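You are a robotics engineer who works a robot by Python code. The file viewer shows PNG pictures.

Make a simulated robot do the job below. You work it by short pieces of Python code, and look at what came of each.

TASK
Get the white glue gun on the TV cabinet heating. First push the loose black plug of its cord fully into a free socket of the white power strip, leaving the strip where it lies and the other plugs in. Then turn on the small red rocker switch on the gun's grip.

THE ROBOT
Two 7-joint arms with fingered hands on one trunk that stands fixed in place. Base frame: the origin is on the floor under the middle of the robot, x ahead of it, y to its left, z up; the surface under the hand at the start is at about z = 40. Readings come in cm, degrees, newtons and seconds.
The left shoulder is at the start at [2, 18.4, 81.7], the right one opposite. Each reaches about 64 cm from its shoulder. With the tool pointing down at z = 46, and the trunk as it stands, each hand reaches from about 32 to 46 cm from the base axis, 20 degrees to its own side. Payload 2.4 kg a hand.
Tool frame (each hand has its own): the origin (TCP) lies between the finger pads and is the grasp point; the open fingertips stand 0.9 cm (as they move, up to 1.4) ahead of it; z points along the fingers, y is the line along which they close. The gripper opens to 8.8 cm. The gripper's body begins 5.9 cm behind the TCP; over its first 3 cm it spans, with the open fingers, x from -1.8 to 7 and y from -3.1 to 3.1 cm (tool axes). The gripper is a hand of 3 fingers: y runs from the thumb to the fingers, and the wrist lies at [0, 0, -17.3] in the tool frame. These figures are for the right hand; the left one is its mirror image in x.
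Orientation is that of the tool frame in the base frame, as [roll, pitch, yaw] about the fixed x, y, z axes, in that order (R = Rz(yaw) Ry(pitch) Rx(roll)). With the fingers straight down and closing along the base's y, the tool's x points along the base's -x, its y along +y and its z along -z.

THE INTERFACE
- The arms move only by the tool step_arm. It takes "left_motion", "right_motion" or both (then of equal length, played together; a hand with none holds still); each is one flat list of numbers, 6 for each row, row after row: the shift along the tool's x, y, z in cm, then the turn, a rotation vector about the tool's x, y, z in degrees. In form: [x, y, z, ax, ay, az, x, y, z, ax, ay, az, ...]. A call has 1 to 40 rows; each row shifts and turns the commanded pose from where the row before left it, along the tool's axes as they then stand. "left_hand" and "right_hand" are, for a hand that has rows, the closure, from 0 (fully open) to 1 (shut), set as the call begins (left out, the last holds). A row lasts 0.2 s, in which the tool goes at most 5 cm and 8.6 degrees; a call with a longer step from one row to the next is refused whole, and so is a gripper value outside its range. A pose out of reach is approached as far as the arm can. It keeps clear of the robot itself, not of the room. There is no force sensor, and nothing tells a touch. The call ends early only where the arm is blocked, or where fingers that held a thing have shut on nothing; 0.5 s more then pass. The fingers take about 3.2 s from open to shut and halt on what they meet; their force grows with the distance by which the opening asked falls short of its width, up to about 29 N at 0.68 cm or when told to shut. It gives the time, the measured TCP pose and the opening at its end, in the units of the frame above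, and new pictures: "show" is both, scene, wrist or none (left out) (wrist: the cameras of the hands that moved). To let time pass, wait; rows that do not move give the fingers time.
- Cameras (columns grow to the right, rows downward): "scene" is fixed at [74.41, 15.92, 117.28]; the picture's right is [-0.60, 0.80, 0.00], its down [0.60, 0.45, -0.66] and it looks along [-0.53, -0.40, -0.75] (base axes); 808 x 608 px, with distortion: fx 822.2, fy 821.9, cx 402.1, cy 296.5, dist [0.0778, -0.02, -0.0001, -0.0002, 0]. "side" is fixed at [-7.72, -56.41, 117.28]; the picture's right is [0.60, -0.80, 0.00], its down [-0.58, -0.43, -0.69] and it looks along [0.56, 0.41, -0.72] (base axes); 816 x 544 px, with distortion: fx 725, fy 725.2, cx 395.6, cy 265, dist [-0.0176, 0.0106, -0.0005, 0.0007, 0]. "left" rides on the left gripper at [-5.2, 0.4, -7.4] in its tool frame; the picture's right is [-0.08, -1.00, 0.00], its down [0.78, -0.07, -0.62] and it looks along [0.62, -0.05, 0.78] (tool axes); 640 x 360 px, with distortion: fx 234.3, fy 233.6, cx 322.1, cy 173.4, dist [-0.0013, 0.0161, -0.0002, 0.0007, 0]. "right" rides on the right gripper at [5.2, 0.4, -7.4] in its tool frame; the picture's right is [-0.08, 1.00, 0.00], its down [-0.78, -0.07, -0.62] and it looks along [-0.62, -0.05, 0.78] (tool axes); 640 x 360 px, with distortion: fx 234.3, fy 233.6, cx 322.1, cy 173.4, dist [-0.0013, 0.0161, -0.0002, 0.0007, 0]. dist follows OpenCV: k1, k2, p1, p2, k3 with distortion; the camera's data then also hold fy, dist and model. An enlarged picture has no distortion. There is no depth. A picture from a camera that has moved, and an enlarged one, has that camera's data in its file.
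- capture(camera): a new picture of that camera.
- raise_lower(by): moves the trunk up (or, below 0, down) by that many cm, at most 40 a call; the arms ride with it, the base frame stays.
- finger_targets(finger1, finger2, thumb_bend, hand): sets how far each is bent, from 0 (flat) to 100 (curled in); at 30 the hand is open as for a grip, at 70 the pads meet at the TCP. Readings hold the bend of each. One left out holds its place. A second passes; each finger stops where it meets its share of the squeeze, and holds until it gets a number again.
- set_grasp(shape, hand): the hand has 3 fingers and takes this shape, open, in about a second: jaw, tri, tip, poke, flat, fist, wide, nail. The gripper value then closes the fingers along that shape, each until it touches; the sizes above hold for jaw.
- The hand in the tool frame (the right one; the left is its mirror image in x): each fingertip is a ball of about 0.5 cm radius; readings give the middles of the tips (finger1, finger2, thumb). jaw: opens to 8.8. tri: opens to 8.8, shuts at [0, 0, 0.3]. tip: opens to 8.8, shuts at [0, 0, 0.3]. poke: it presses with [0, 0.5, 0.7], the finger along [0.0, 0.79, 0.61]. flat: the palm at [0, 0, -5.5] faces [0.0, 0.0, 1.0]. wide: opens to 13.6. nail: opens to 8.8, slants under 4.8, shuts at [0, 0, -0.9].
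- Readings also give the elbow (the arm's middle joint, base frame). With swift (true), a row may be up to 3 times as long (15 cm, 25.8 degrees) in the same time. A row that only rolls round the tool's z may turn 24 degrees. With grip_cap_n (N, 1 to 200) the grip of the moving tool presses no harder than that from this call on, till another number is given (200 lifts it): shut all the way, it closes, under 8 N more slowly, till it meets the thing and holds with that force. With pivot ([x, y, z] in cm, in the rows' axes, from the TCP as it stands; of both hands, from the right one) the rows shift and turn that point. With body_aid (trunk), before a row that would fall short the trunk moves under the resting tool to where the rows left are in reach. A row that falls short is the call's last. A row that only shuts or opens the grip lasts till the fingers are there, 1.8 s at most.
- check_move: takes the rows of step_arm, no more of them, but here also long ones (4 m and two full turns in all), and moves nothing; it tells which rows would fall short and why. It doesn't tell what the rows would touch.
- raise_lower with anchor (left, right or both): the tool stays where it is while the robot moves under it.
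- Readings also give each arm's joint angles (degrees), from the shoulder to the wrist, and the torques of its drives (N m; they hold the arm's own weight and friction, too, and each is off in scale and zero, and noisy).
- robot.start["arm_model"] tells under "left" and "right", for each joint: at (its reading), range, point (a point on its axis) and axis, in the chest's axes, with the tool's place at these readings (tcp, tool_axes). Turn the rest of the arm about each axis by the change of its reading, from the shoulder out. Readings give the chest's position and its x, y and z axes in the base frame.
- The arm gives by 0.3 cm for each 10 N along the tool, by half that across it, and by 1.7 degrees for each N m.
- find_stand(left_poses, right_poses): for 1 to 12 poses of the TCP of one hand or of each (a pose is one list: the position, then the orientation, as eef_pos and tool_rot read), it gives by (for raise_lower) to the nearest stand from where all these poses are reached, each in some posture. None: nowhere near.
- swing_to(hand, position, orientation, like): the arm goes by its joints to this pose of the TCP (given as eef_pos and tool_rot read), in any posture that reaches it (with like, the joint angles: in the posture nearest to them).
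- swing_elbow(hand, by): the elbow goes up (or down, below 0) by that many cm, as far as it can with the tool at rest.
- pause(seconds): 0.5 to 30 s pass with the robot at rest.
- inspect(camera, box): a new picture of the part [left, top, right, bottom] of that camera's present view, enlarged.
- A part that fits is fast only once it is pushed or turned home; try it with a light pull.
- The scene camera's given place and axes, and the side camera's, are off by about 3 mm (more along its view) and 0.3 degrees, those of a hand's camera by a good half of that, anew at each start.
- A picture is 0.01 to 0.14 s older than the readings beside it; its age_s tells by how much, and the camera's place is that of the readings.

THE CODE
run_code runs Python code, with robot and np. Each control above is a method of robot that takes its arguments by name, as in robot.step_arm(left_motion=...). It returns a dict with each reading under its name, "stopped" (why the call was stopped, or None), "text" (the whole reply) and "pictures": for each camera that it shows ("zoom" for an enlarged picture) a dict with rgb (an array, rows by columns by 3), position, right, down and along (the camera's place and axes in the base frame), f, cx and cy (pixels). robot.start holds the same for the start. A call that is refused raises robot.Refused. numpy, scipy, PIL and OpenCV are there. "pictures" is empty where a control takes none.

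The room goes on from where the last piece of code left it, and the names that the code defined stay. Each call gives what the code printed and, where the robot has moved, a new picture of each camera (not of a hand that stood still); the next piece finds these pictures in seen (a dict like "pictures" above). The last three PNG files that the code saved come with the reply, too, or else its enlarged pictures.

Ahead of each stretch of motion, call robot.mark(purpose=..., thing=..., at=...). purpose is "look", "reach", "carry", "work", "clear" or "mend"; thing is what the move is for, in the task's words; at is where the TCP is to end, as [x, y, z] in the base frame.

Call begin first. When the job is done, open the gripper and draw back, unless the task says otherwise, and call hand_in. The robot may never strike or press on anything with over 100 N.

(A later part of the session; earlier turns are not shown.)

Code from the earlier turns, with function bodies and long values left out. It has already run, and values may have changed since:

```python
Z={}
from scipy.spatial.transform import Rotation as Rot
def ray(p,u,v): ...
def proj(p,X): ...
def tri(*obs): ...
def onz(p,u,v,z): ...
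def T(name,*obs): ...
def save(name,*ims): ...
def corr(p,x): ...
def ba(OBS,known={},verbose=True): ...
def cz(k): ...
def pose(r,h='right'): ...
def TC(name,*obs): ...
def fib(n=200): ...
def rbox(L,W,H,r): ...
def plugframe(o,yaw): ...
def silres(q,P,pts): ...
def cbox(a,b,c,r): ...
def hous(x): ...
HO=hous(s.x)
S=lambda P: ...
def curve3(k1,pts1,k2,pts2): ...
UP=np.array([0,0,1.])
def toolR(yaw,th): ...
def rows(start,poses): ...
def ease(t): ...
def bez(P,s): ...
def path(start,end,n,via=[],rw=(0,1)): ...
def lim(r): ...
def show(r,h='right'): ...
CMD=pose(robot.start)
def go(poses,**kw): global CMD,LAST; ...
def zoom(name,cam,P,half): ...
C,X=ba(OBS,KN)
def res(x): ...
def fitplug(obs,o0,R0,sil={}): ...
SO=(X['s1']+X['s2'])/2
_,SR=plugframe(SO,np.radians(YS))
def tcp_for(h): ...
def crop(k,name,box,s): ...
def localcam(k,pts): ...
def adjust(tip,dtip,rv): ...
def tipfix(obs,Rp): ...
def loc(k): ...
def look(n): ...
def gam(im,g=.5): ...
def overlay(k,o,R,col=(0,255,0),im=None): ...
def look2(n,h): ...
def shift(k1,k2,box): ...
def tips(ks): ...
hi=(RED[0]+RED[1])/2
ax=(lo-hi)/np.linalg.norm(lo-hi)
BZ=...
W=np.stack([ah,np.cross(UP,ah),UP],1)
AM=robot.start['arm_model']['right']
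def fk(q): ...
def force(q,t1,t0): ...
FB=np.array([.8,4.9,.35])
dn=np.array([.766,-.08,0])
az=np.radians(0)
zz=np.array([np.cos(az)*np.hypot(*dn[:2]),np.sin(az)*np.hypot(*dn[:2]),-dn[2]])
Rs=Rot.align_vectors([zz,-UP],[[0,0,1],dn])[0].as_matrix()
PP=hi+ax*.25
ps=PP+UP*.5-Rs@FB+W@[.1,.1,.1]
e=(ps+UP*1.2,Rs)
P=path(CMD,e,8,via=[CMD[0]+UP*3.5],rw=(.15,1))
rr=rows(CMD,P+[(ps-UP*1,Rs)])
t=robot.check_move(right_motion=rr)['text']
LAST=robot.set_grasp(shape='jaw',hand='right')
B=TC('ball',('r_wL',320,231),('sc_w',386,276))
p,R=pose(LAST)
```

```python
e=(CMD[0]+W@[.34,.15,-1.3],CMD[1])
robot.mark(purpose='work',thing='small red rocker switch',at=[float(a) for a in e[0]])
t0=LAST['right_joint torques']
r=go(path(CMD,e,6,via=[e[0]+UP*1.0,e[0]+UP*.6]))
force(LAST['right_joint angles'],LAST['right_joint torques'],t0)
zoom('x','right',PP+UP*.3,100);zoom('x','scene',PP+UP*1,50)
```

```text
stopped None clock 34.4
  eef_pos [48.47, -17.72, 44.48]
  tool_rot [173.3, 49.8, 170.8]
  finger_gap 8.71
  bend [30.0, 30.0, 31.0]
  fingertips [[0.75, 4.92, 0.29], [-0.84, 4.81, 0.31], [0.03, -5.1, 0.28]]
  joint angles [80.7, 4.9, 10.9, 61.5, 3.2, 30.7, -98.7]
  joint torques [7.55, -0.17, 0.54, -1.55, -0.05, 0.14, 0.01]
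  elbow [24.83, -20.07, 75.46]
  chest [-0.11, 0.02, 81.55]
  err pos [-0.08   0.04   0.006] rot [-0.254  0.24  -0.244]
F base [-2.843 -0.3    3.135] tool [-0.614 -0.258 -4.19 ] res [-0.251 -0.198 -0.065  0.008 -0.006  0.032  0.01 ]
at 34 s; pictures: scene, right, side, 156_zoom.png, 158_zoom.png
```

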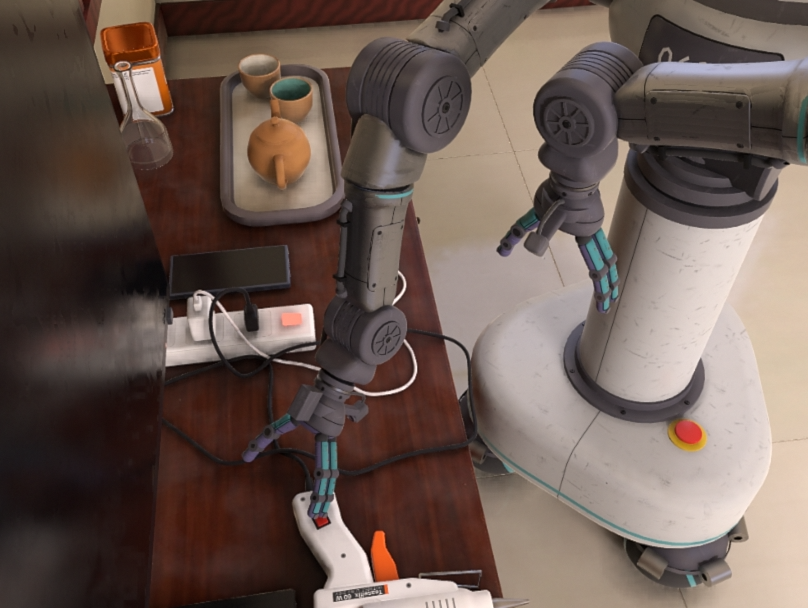

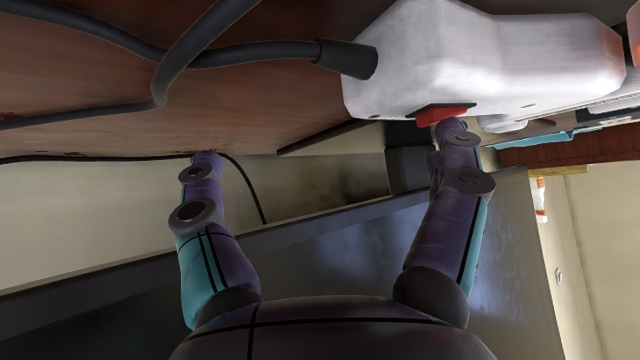

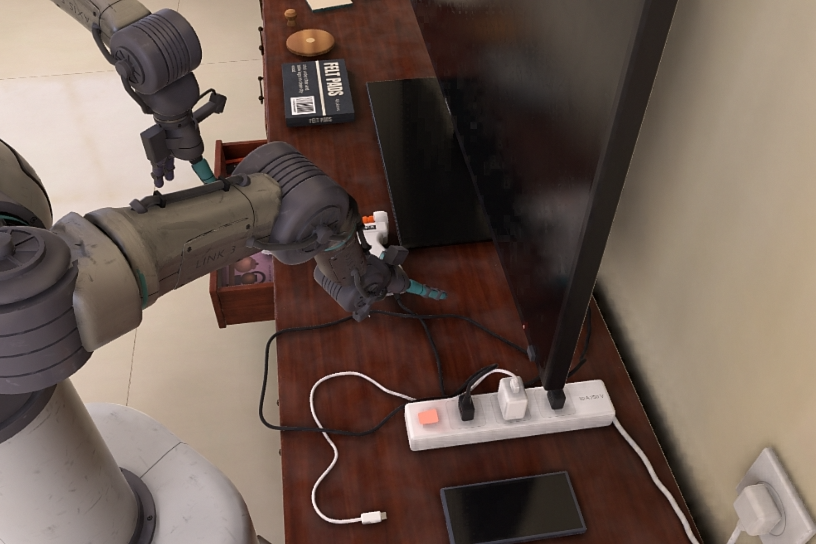

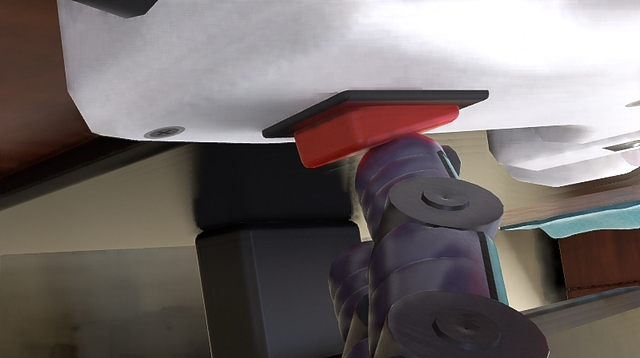

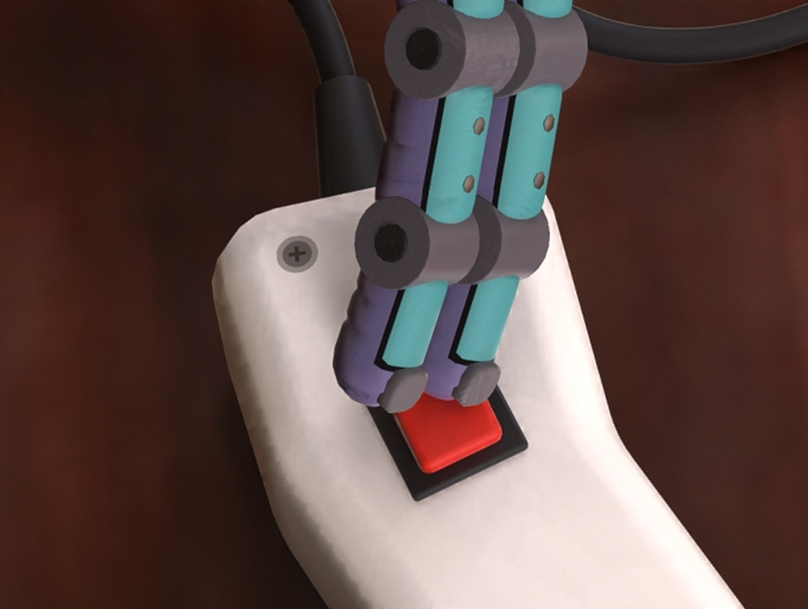

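```python
localcam('r_x',[(S(X['scr1']),(165,132)),(S(BZ[0]),(262,135)),(S(BZ[2]),(488,98))])
B=TC('ball',('r_xL',404,174),('sc_x',460,361))
print('ball rel. raised edge (along, across, up)',W.T@(B-hi))
p,R=pose(LAST);print('by readings',W.T@(p+R@FB-hi))
print('nail',W.T@(TC('nail',('r_xL',450,160),('sc_x',477,383))-hi))
```

```text
r_x shift [-0.21   0.21  -0.017] px res [-0.396 -0.109 -0.267  0.146  0.317  0.01 ]
ball [ 48.623 -12.667  43.886] res [-0.012  0.027 -0.006]
ball rel. raised edge (along, across, up) [0.803 0.321 0.308]
by readings [0.693 0.322 0.436]
nail [ 48.655 -12.232  43.826] res [ 0.039 -0.077  0.016]
nail [1.209 0.481 0.249]
at 34 s; pictures: none, as the robot has not moved
```

```python
p0=CMD[0];R0=CMD[1]
P=[(p0+W@d,R0) for d in([-.03,-.02,.3],[-.25,-.15,.55],[-.5,-.3,.55],[-.53,-.32,.4],[-.53,-.32,.15],[-.53,-.32,-.08],[-.53,-.32,-.2])]
robot.mark(purpose='work',thing='small red rocker switch',at=[float(a) for a in P[-1][0]])
r=go(P)
force(LAST['right_joint angles'],LAST['right_joint torques'],t0)
zoom('y','right',PP+UP*.3,100);zoom('y','scene',PP+UP*1,50)
```

```text
stopped None clock 36.1
  eef_pos [48.64, -18.48, 44.33]
  tool_rot [173.0, 49.9, 170.7]
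  finger_gap 8.71
  bend [29.0, 30.0, 31.0]
  fingertips [[0.75, 4.96, 0.32], [-0.84, 4.81, 0.31], [0.03, -5.1, 0.28]]
  joint angles [80.3, 5.8, 11.1, 60.7, 1.4, 30.2, -97.7]
  joint torques [5.87, 0.24, 0.66, -0.53, -0.15, -0.37, -0.1]
  elbow [25.07, -20.56, 75.1]
  chest [-0.12, 0.02, 81.56]
  err pos [ 0.031 -0.103  0.056] rot [-0.079  0.11  -0.115]
F base [-1.702 -0.976  5.798] tool [-3.456 -0.628 -5.012] res [-0.262  0.585  0.028  0.012 -0.106  0.017 -0.1  ]
at 36 s; pictures: scene, right, side, 162_zoom.png, 164_zoom.png
```

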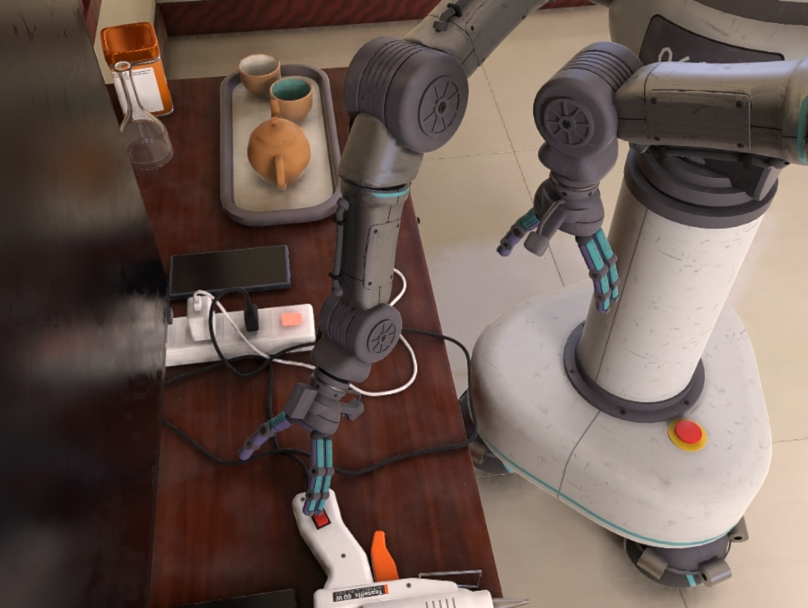

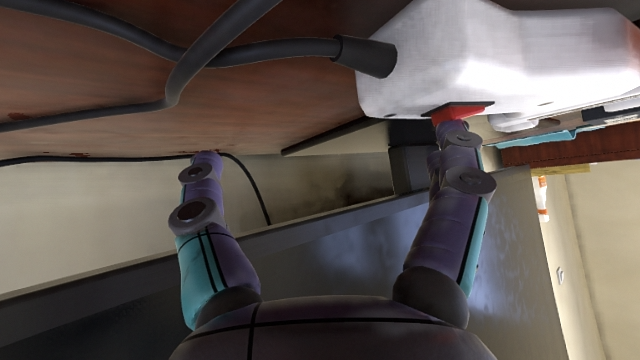

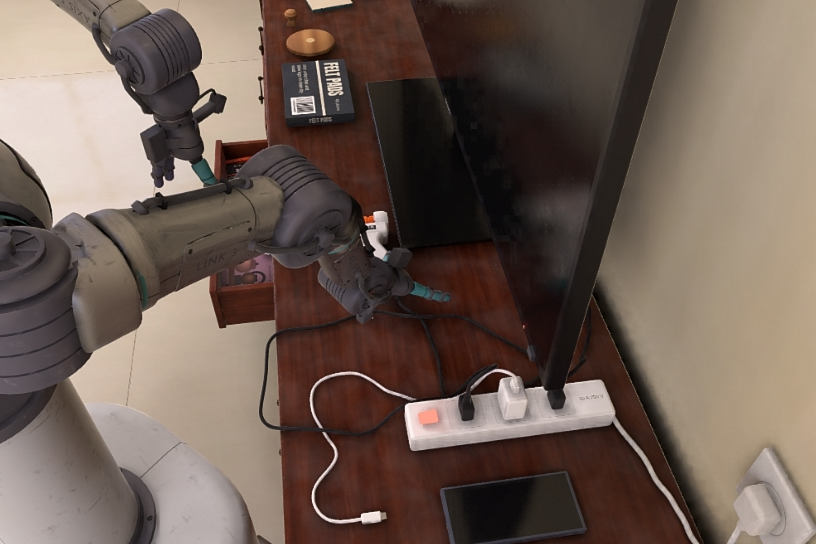

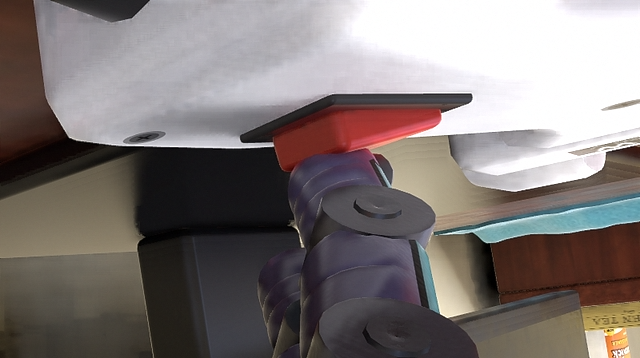

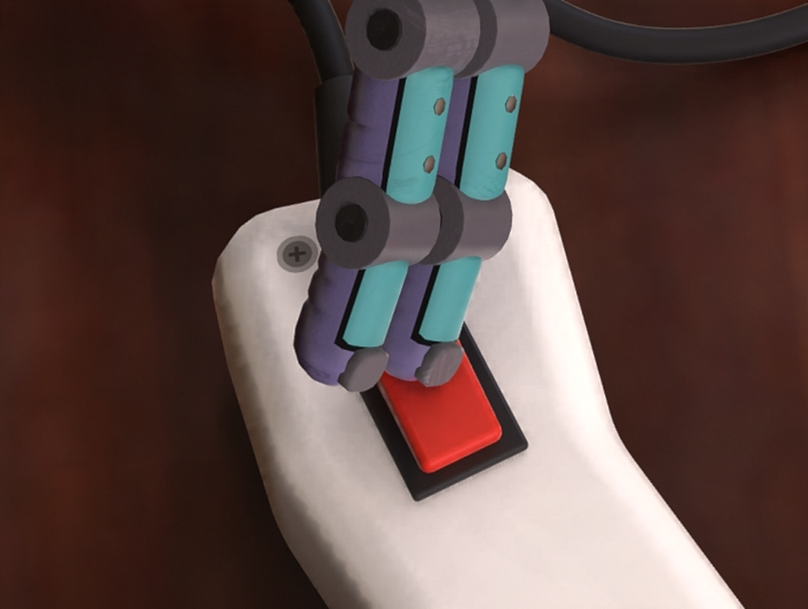

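```python
localcam('r_y',[(S(X['scr1']),(145,137)),(S(BZ[0]),(240,140)),(S(BZ[2]),(472,102))])
B=TC('ball',('r_yL',338,178),('sc_y',421,341))
print('ball rel. raised edge (along, across, up)',W.T@(B-hi))
print('nail',W.T@(TC('nail',('r_yL',383,166),('sc_y',439,364))-hi))
zoom('y2','right',PP+UP*.1+ax*.3,53)
```

```text
r_y shift [-0.05  0.11 -0.03] px res [-0.258  0.202 -0.055  0.178  0.492 -0.553]
ball [ 48.663 -13.228  43.784] res [-0.004  0.009 -0.002]
ball rel. raised edge (along, across, up) [0.314 0.043 0.206]
nail [ 48.709 -12.782  43.744] res [ 0.041 -0.079  0.017]
nail [0.736 0.195 0.166]
at 36 s; pictures: 167_zoom.png
```

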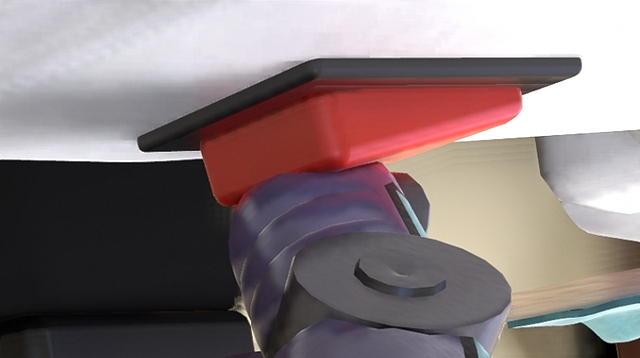

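```python
e=(CMD[0]+W@[-.15,0,-.25],CMD[1])
robot.mark(purpose='work',thing='small red rocker switch',at=[float(a) for a in e[0]])
r=go(path(CMD,e,3))
force(LAST['right_joint angles'],LAST['right_joint torques'],t0)
zoom('z','right',PP+UP*.1+ax*.3,53);zoom('z','scene',PP+UP*1,50)
```

```text
stopped None clock 37.0
  eef_pos [48.44, -18.52, 44.3]
  tool_rot [172.0, 50.0, 169.8]
  finger_gap 8.71
  bend [29.0, 30.0, 31.0]
  fingertips [[0.75, 4.96, 0.32], [-0.84, 4.81, 0.31], [0.03, -5.1, 0.28]]
  joint angles [80.0, 6.6, 11.7, 60.8, -0.2, 30.5, -96.7]
  joint torques [4.49, -1.62, 0.72, 0.29, -0.21, -0.61, -0.21]
  elbow [25.06, -20.46, 74.97]
  chest [-0.14, 0.01, 81.56]
  err pos [-0.104 -0.008  0.276] rot [ 0.539 -0.097 -0.249]
F base [ 0.351 -2.567  6.044] tool [-5.141 -1.981 -3.59 ] res [-0.769 -0.438 -0.247  0.02  -0.06   0.094 -0.21 ]
at 37 s; pictures: scene, side, 170_zoom.png, 172_zoom.png
```

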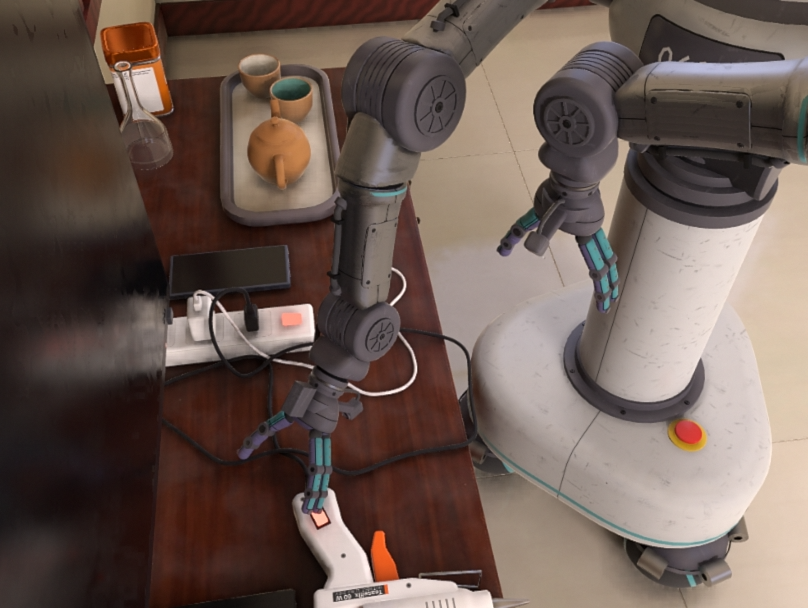

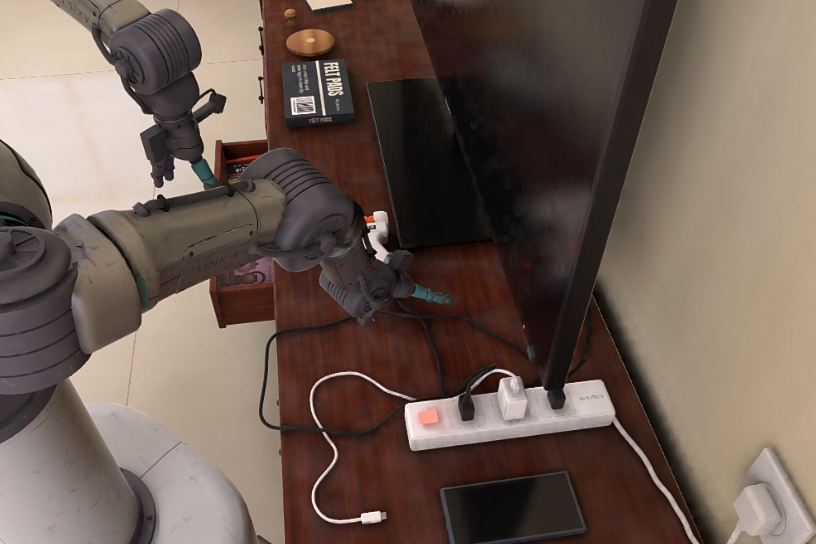

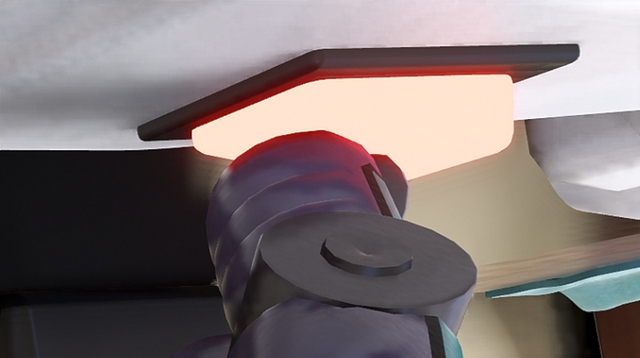

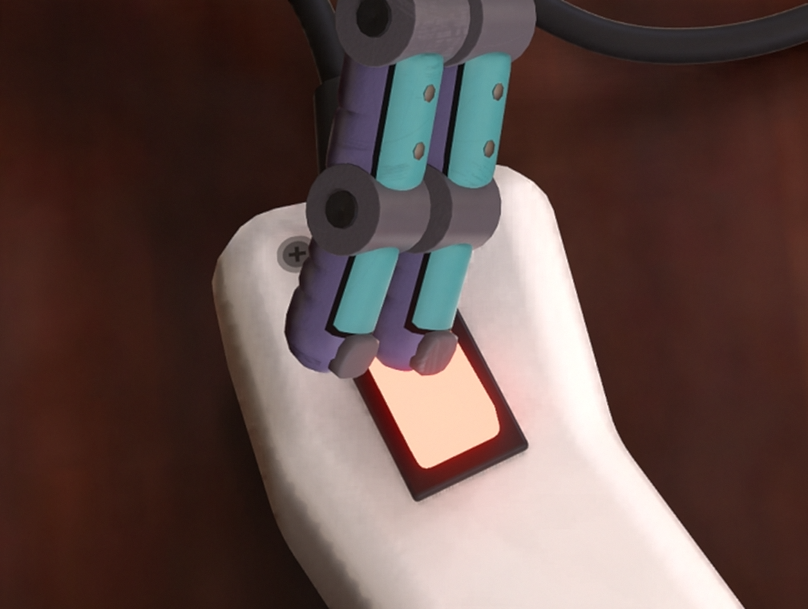

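```python
e=(np.array([37.,-22.,57.]),toolR(175,-35))
P=path(CMD,e,10,via=[CMD[0]+UP*8],rw=(.2,1))
rr=rows(CMD,P);print(lim(rr));t=robot.check_move(right_motion=rr)['text'];print(t);assert 'every row' in t
robot.mark(purpose='clear',thing='white glue gun',at=[float(a) for a in e[0]])
r=go(P)
zoom('f','scene',PP,60);zoom('f2','side',SO+UP*1.5-SR[:,0]*3,95);zoom('f3','scene',SO+UP*1.5,50)
a=robot.capture(camera='scene')['pictures']['scene']['rgb'];b=robot.start['pictures']['scene']['rgb']
save('a.png',Z['sc_f']['rgb'],gam(Z['sc_f3']['rgb'],.7));save('b.png',Z['sd_f2']['rgb']);save('c.png',np.clip(np.abs(a.astype(int)-b)*3,0,255).astype(np.uint8))
```

```text
(np.float64(2.834644194582586), np.float64(2.916861589281852))
every row is in reach
right fingertips at the last pose, as now bent (base frame): [[36.9, -16.9, 56.3], [38.2, -17.1, 57.2], [36.6, -26.9, 56.8]]
stopped None clock 39.3
  eef_pos [36.96, -21.95, 57.01]
  tool_rot [-180.0, 34.6, 175.0]
  finger_gap 8.71
  bend [30.0, 30.0, 31.0]
  fingertips [[0.79, 4.89, 0.42], [-0.84, 4.81, 0.31], [0.03, -5.1, 0.28]]
  joint angles [124.9, 11.3, 0.5, 120.9, 6.3, 31.3, -102.6]
  joint torques [6.34, -1.01, 0.37, -1.11, 0.06, 0.09, -0.02]
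  elbow [22.9, -23.02, 92.94]
  chest [-0.11, 0.02, 81.59]
  err pos [-0.04  0.05  0.01] rot [ 0.035  0.398 -0.   ]
at 39 s; pictures: scene, right, side, a.png, b.png, c.png
```

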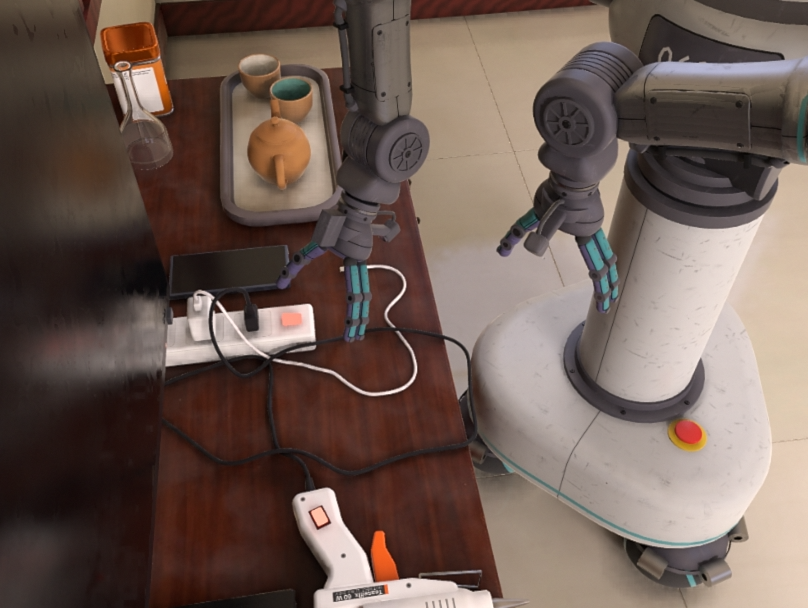

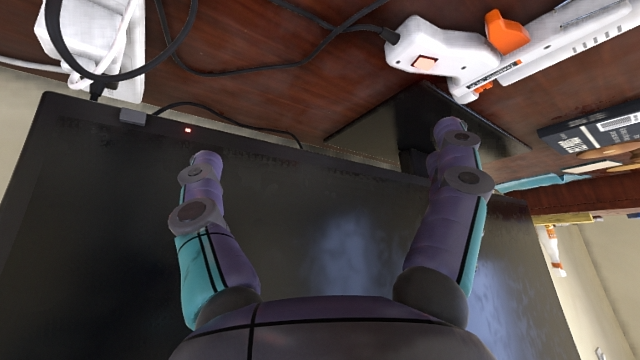

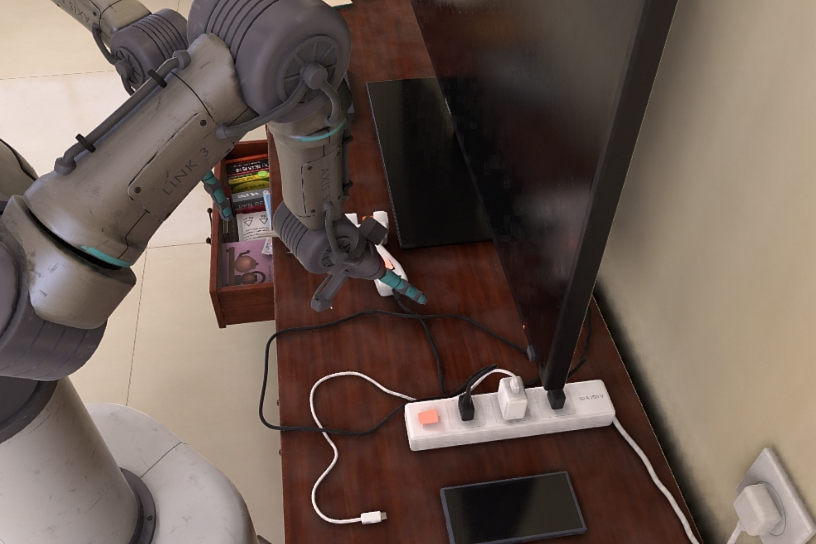

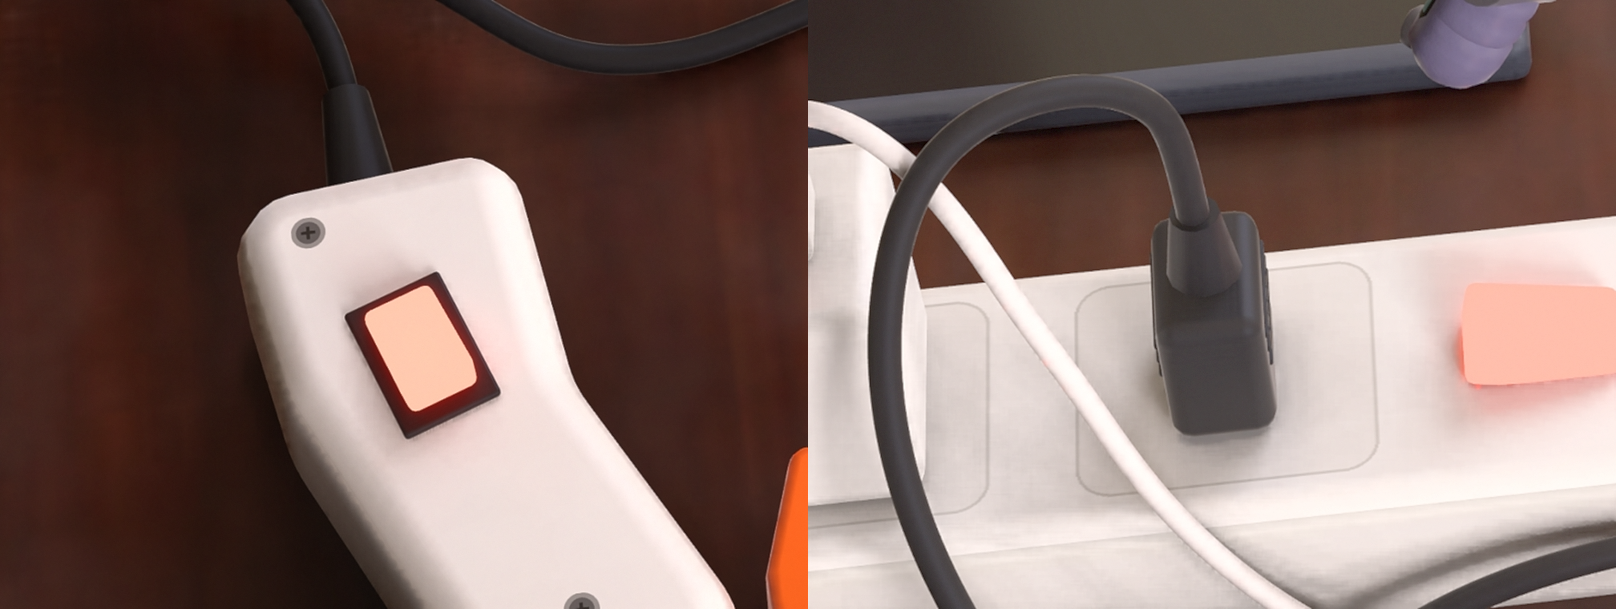

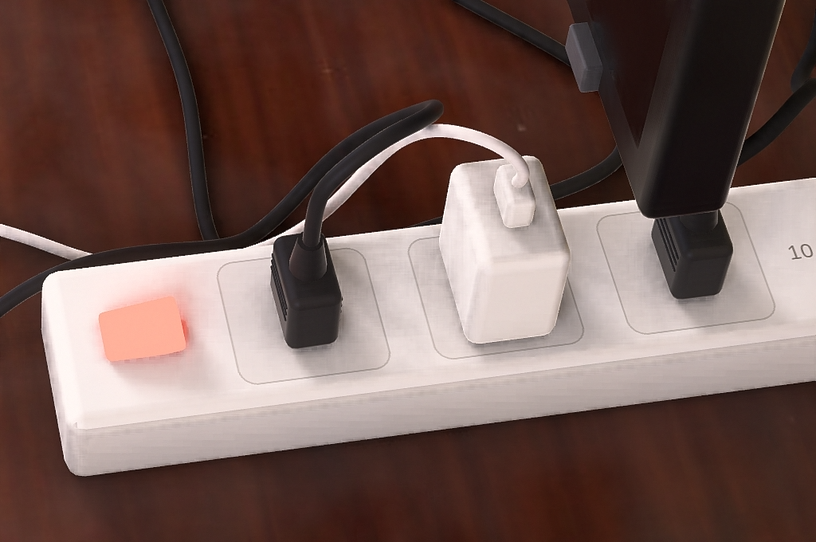

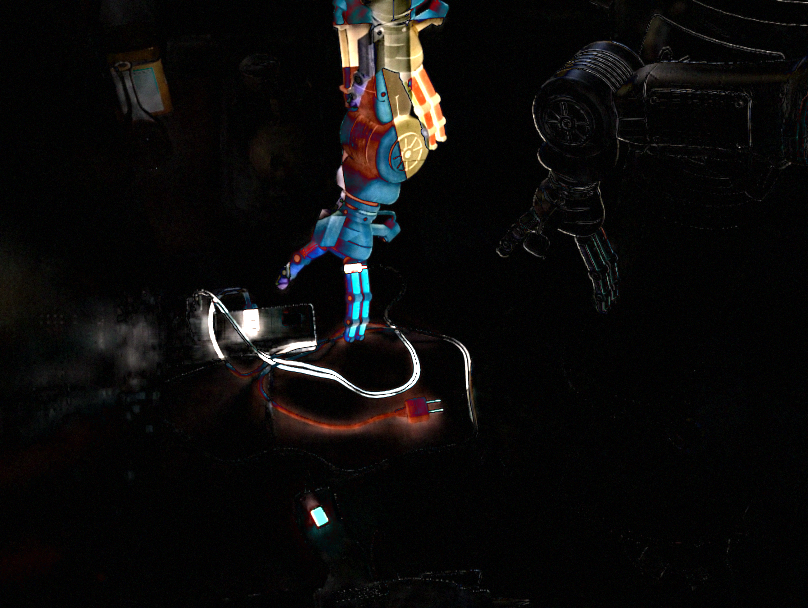

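Request:
hand_in()

```text
Handed in.
```

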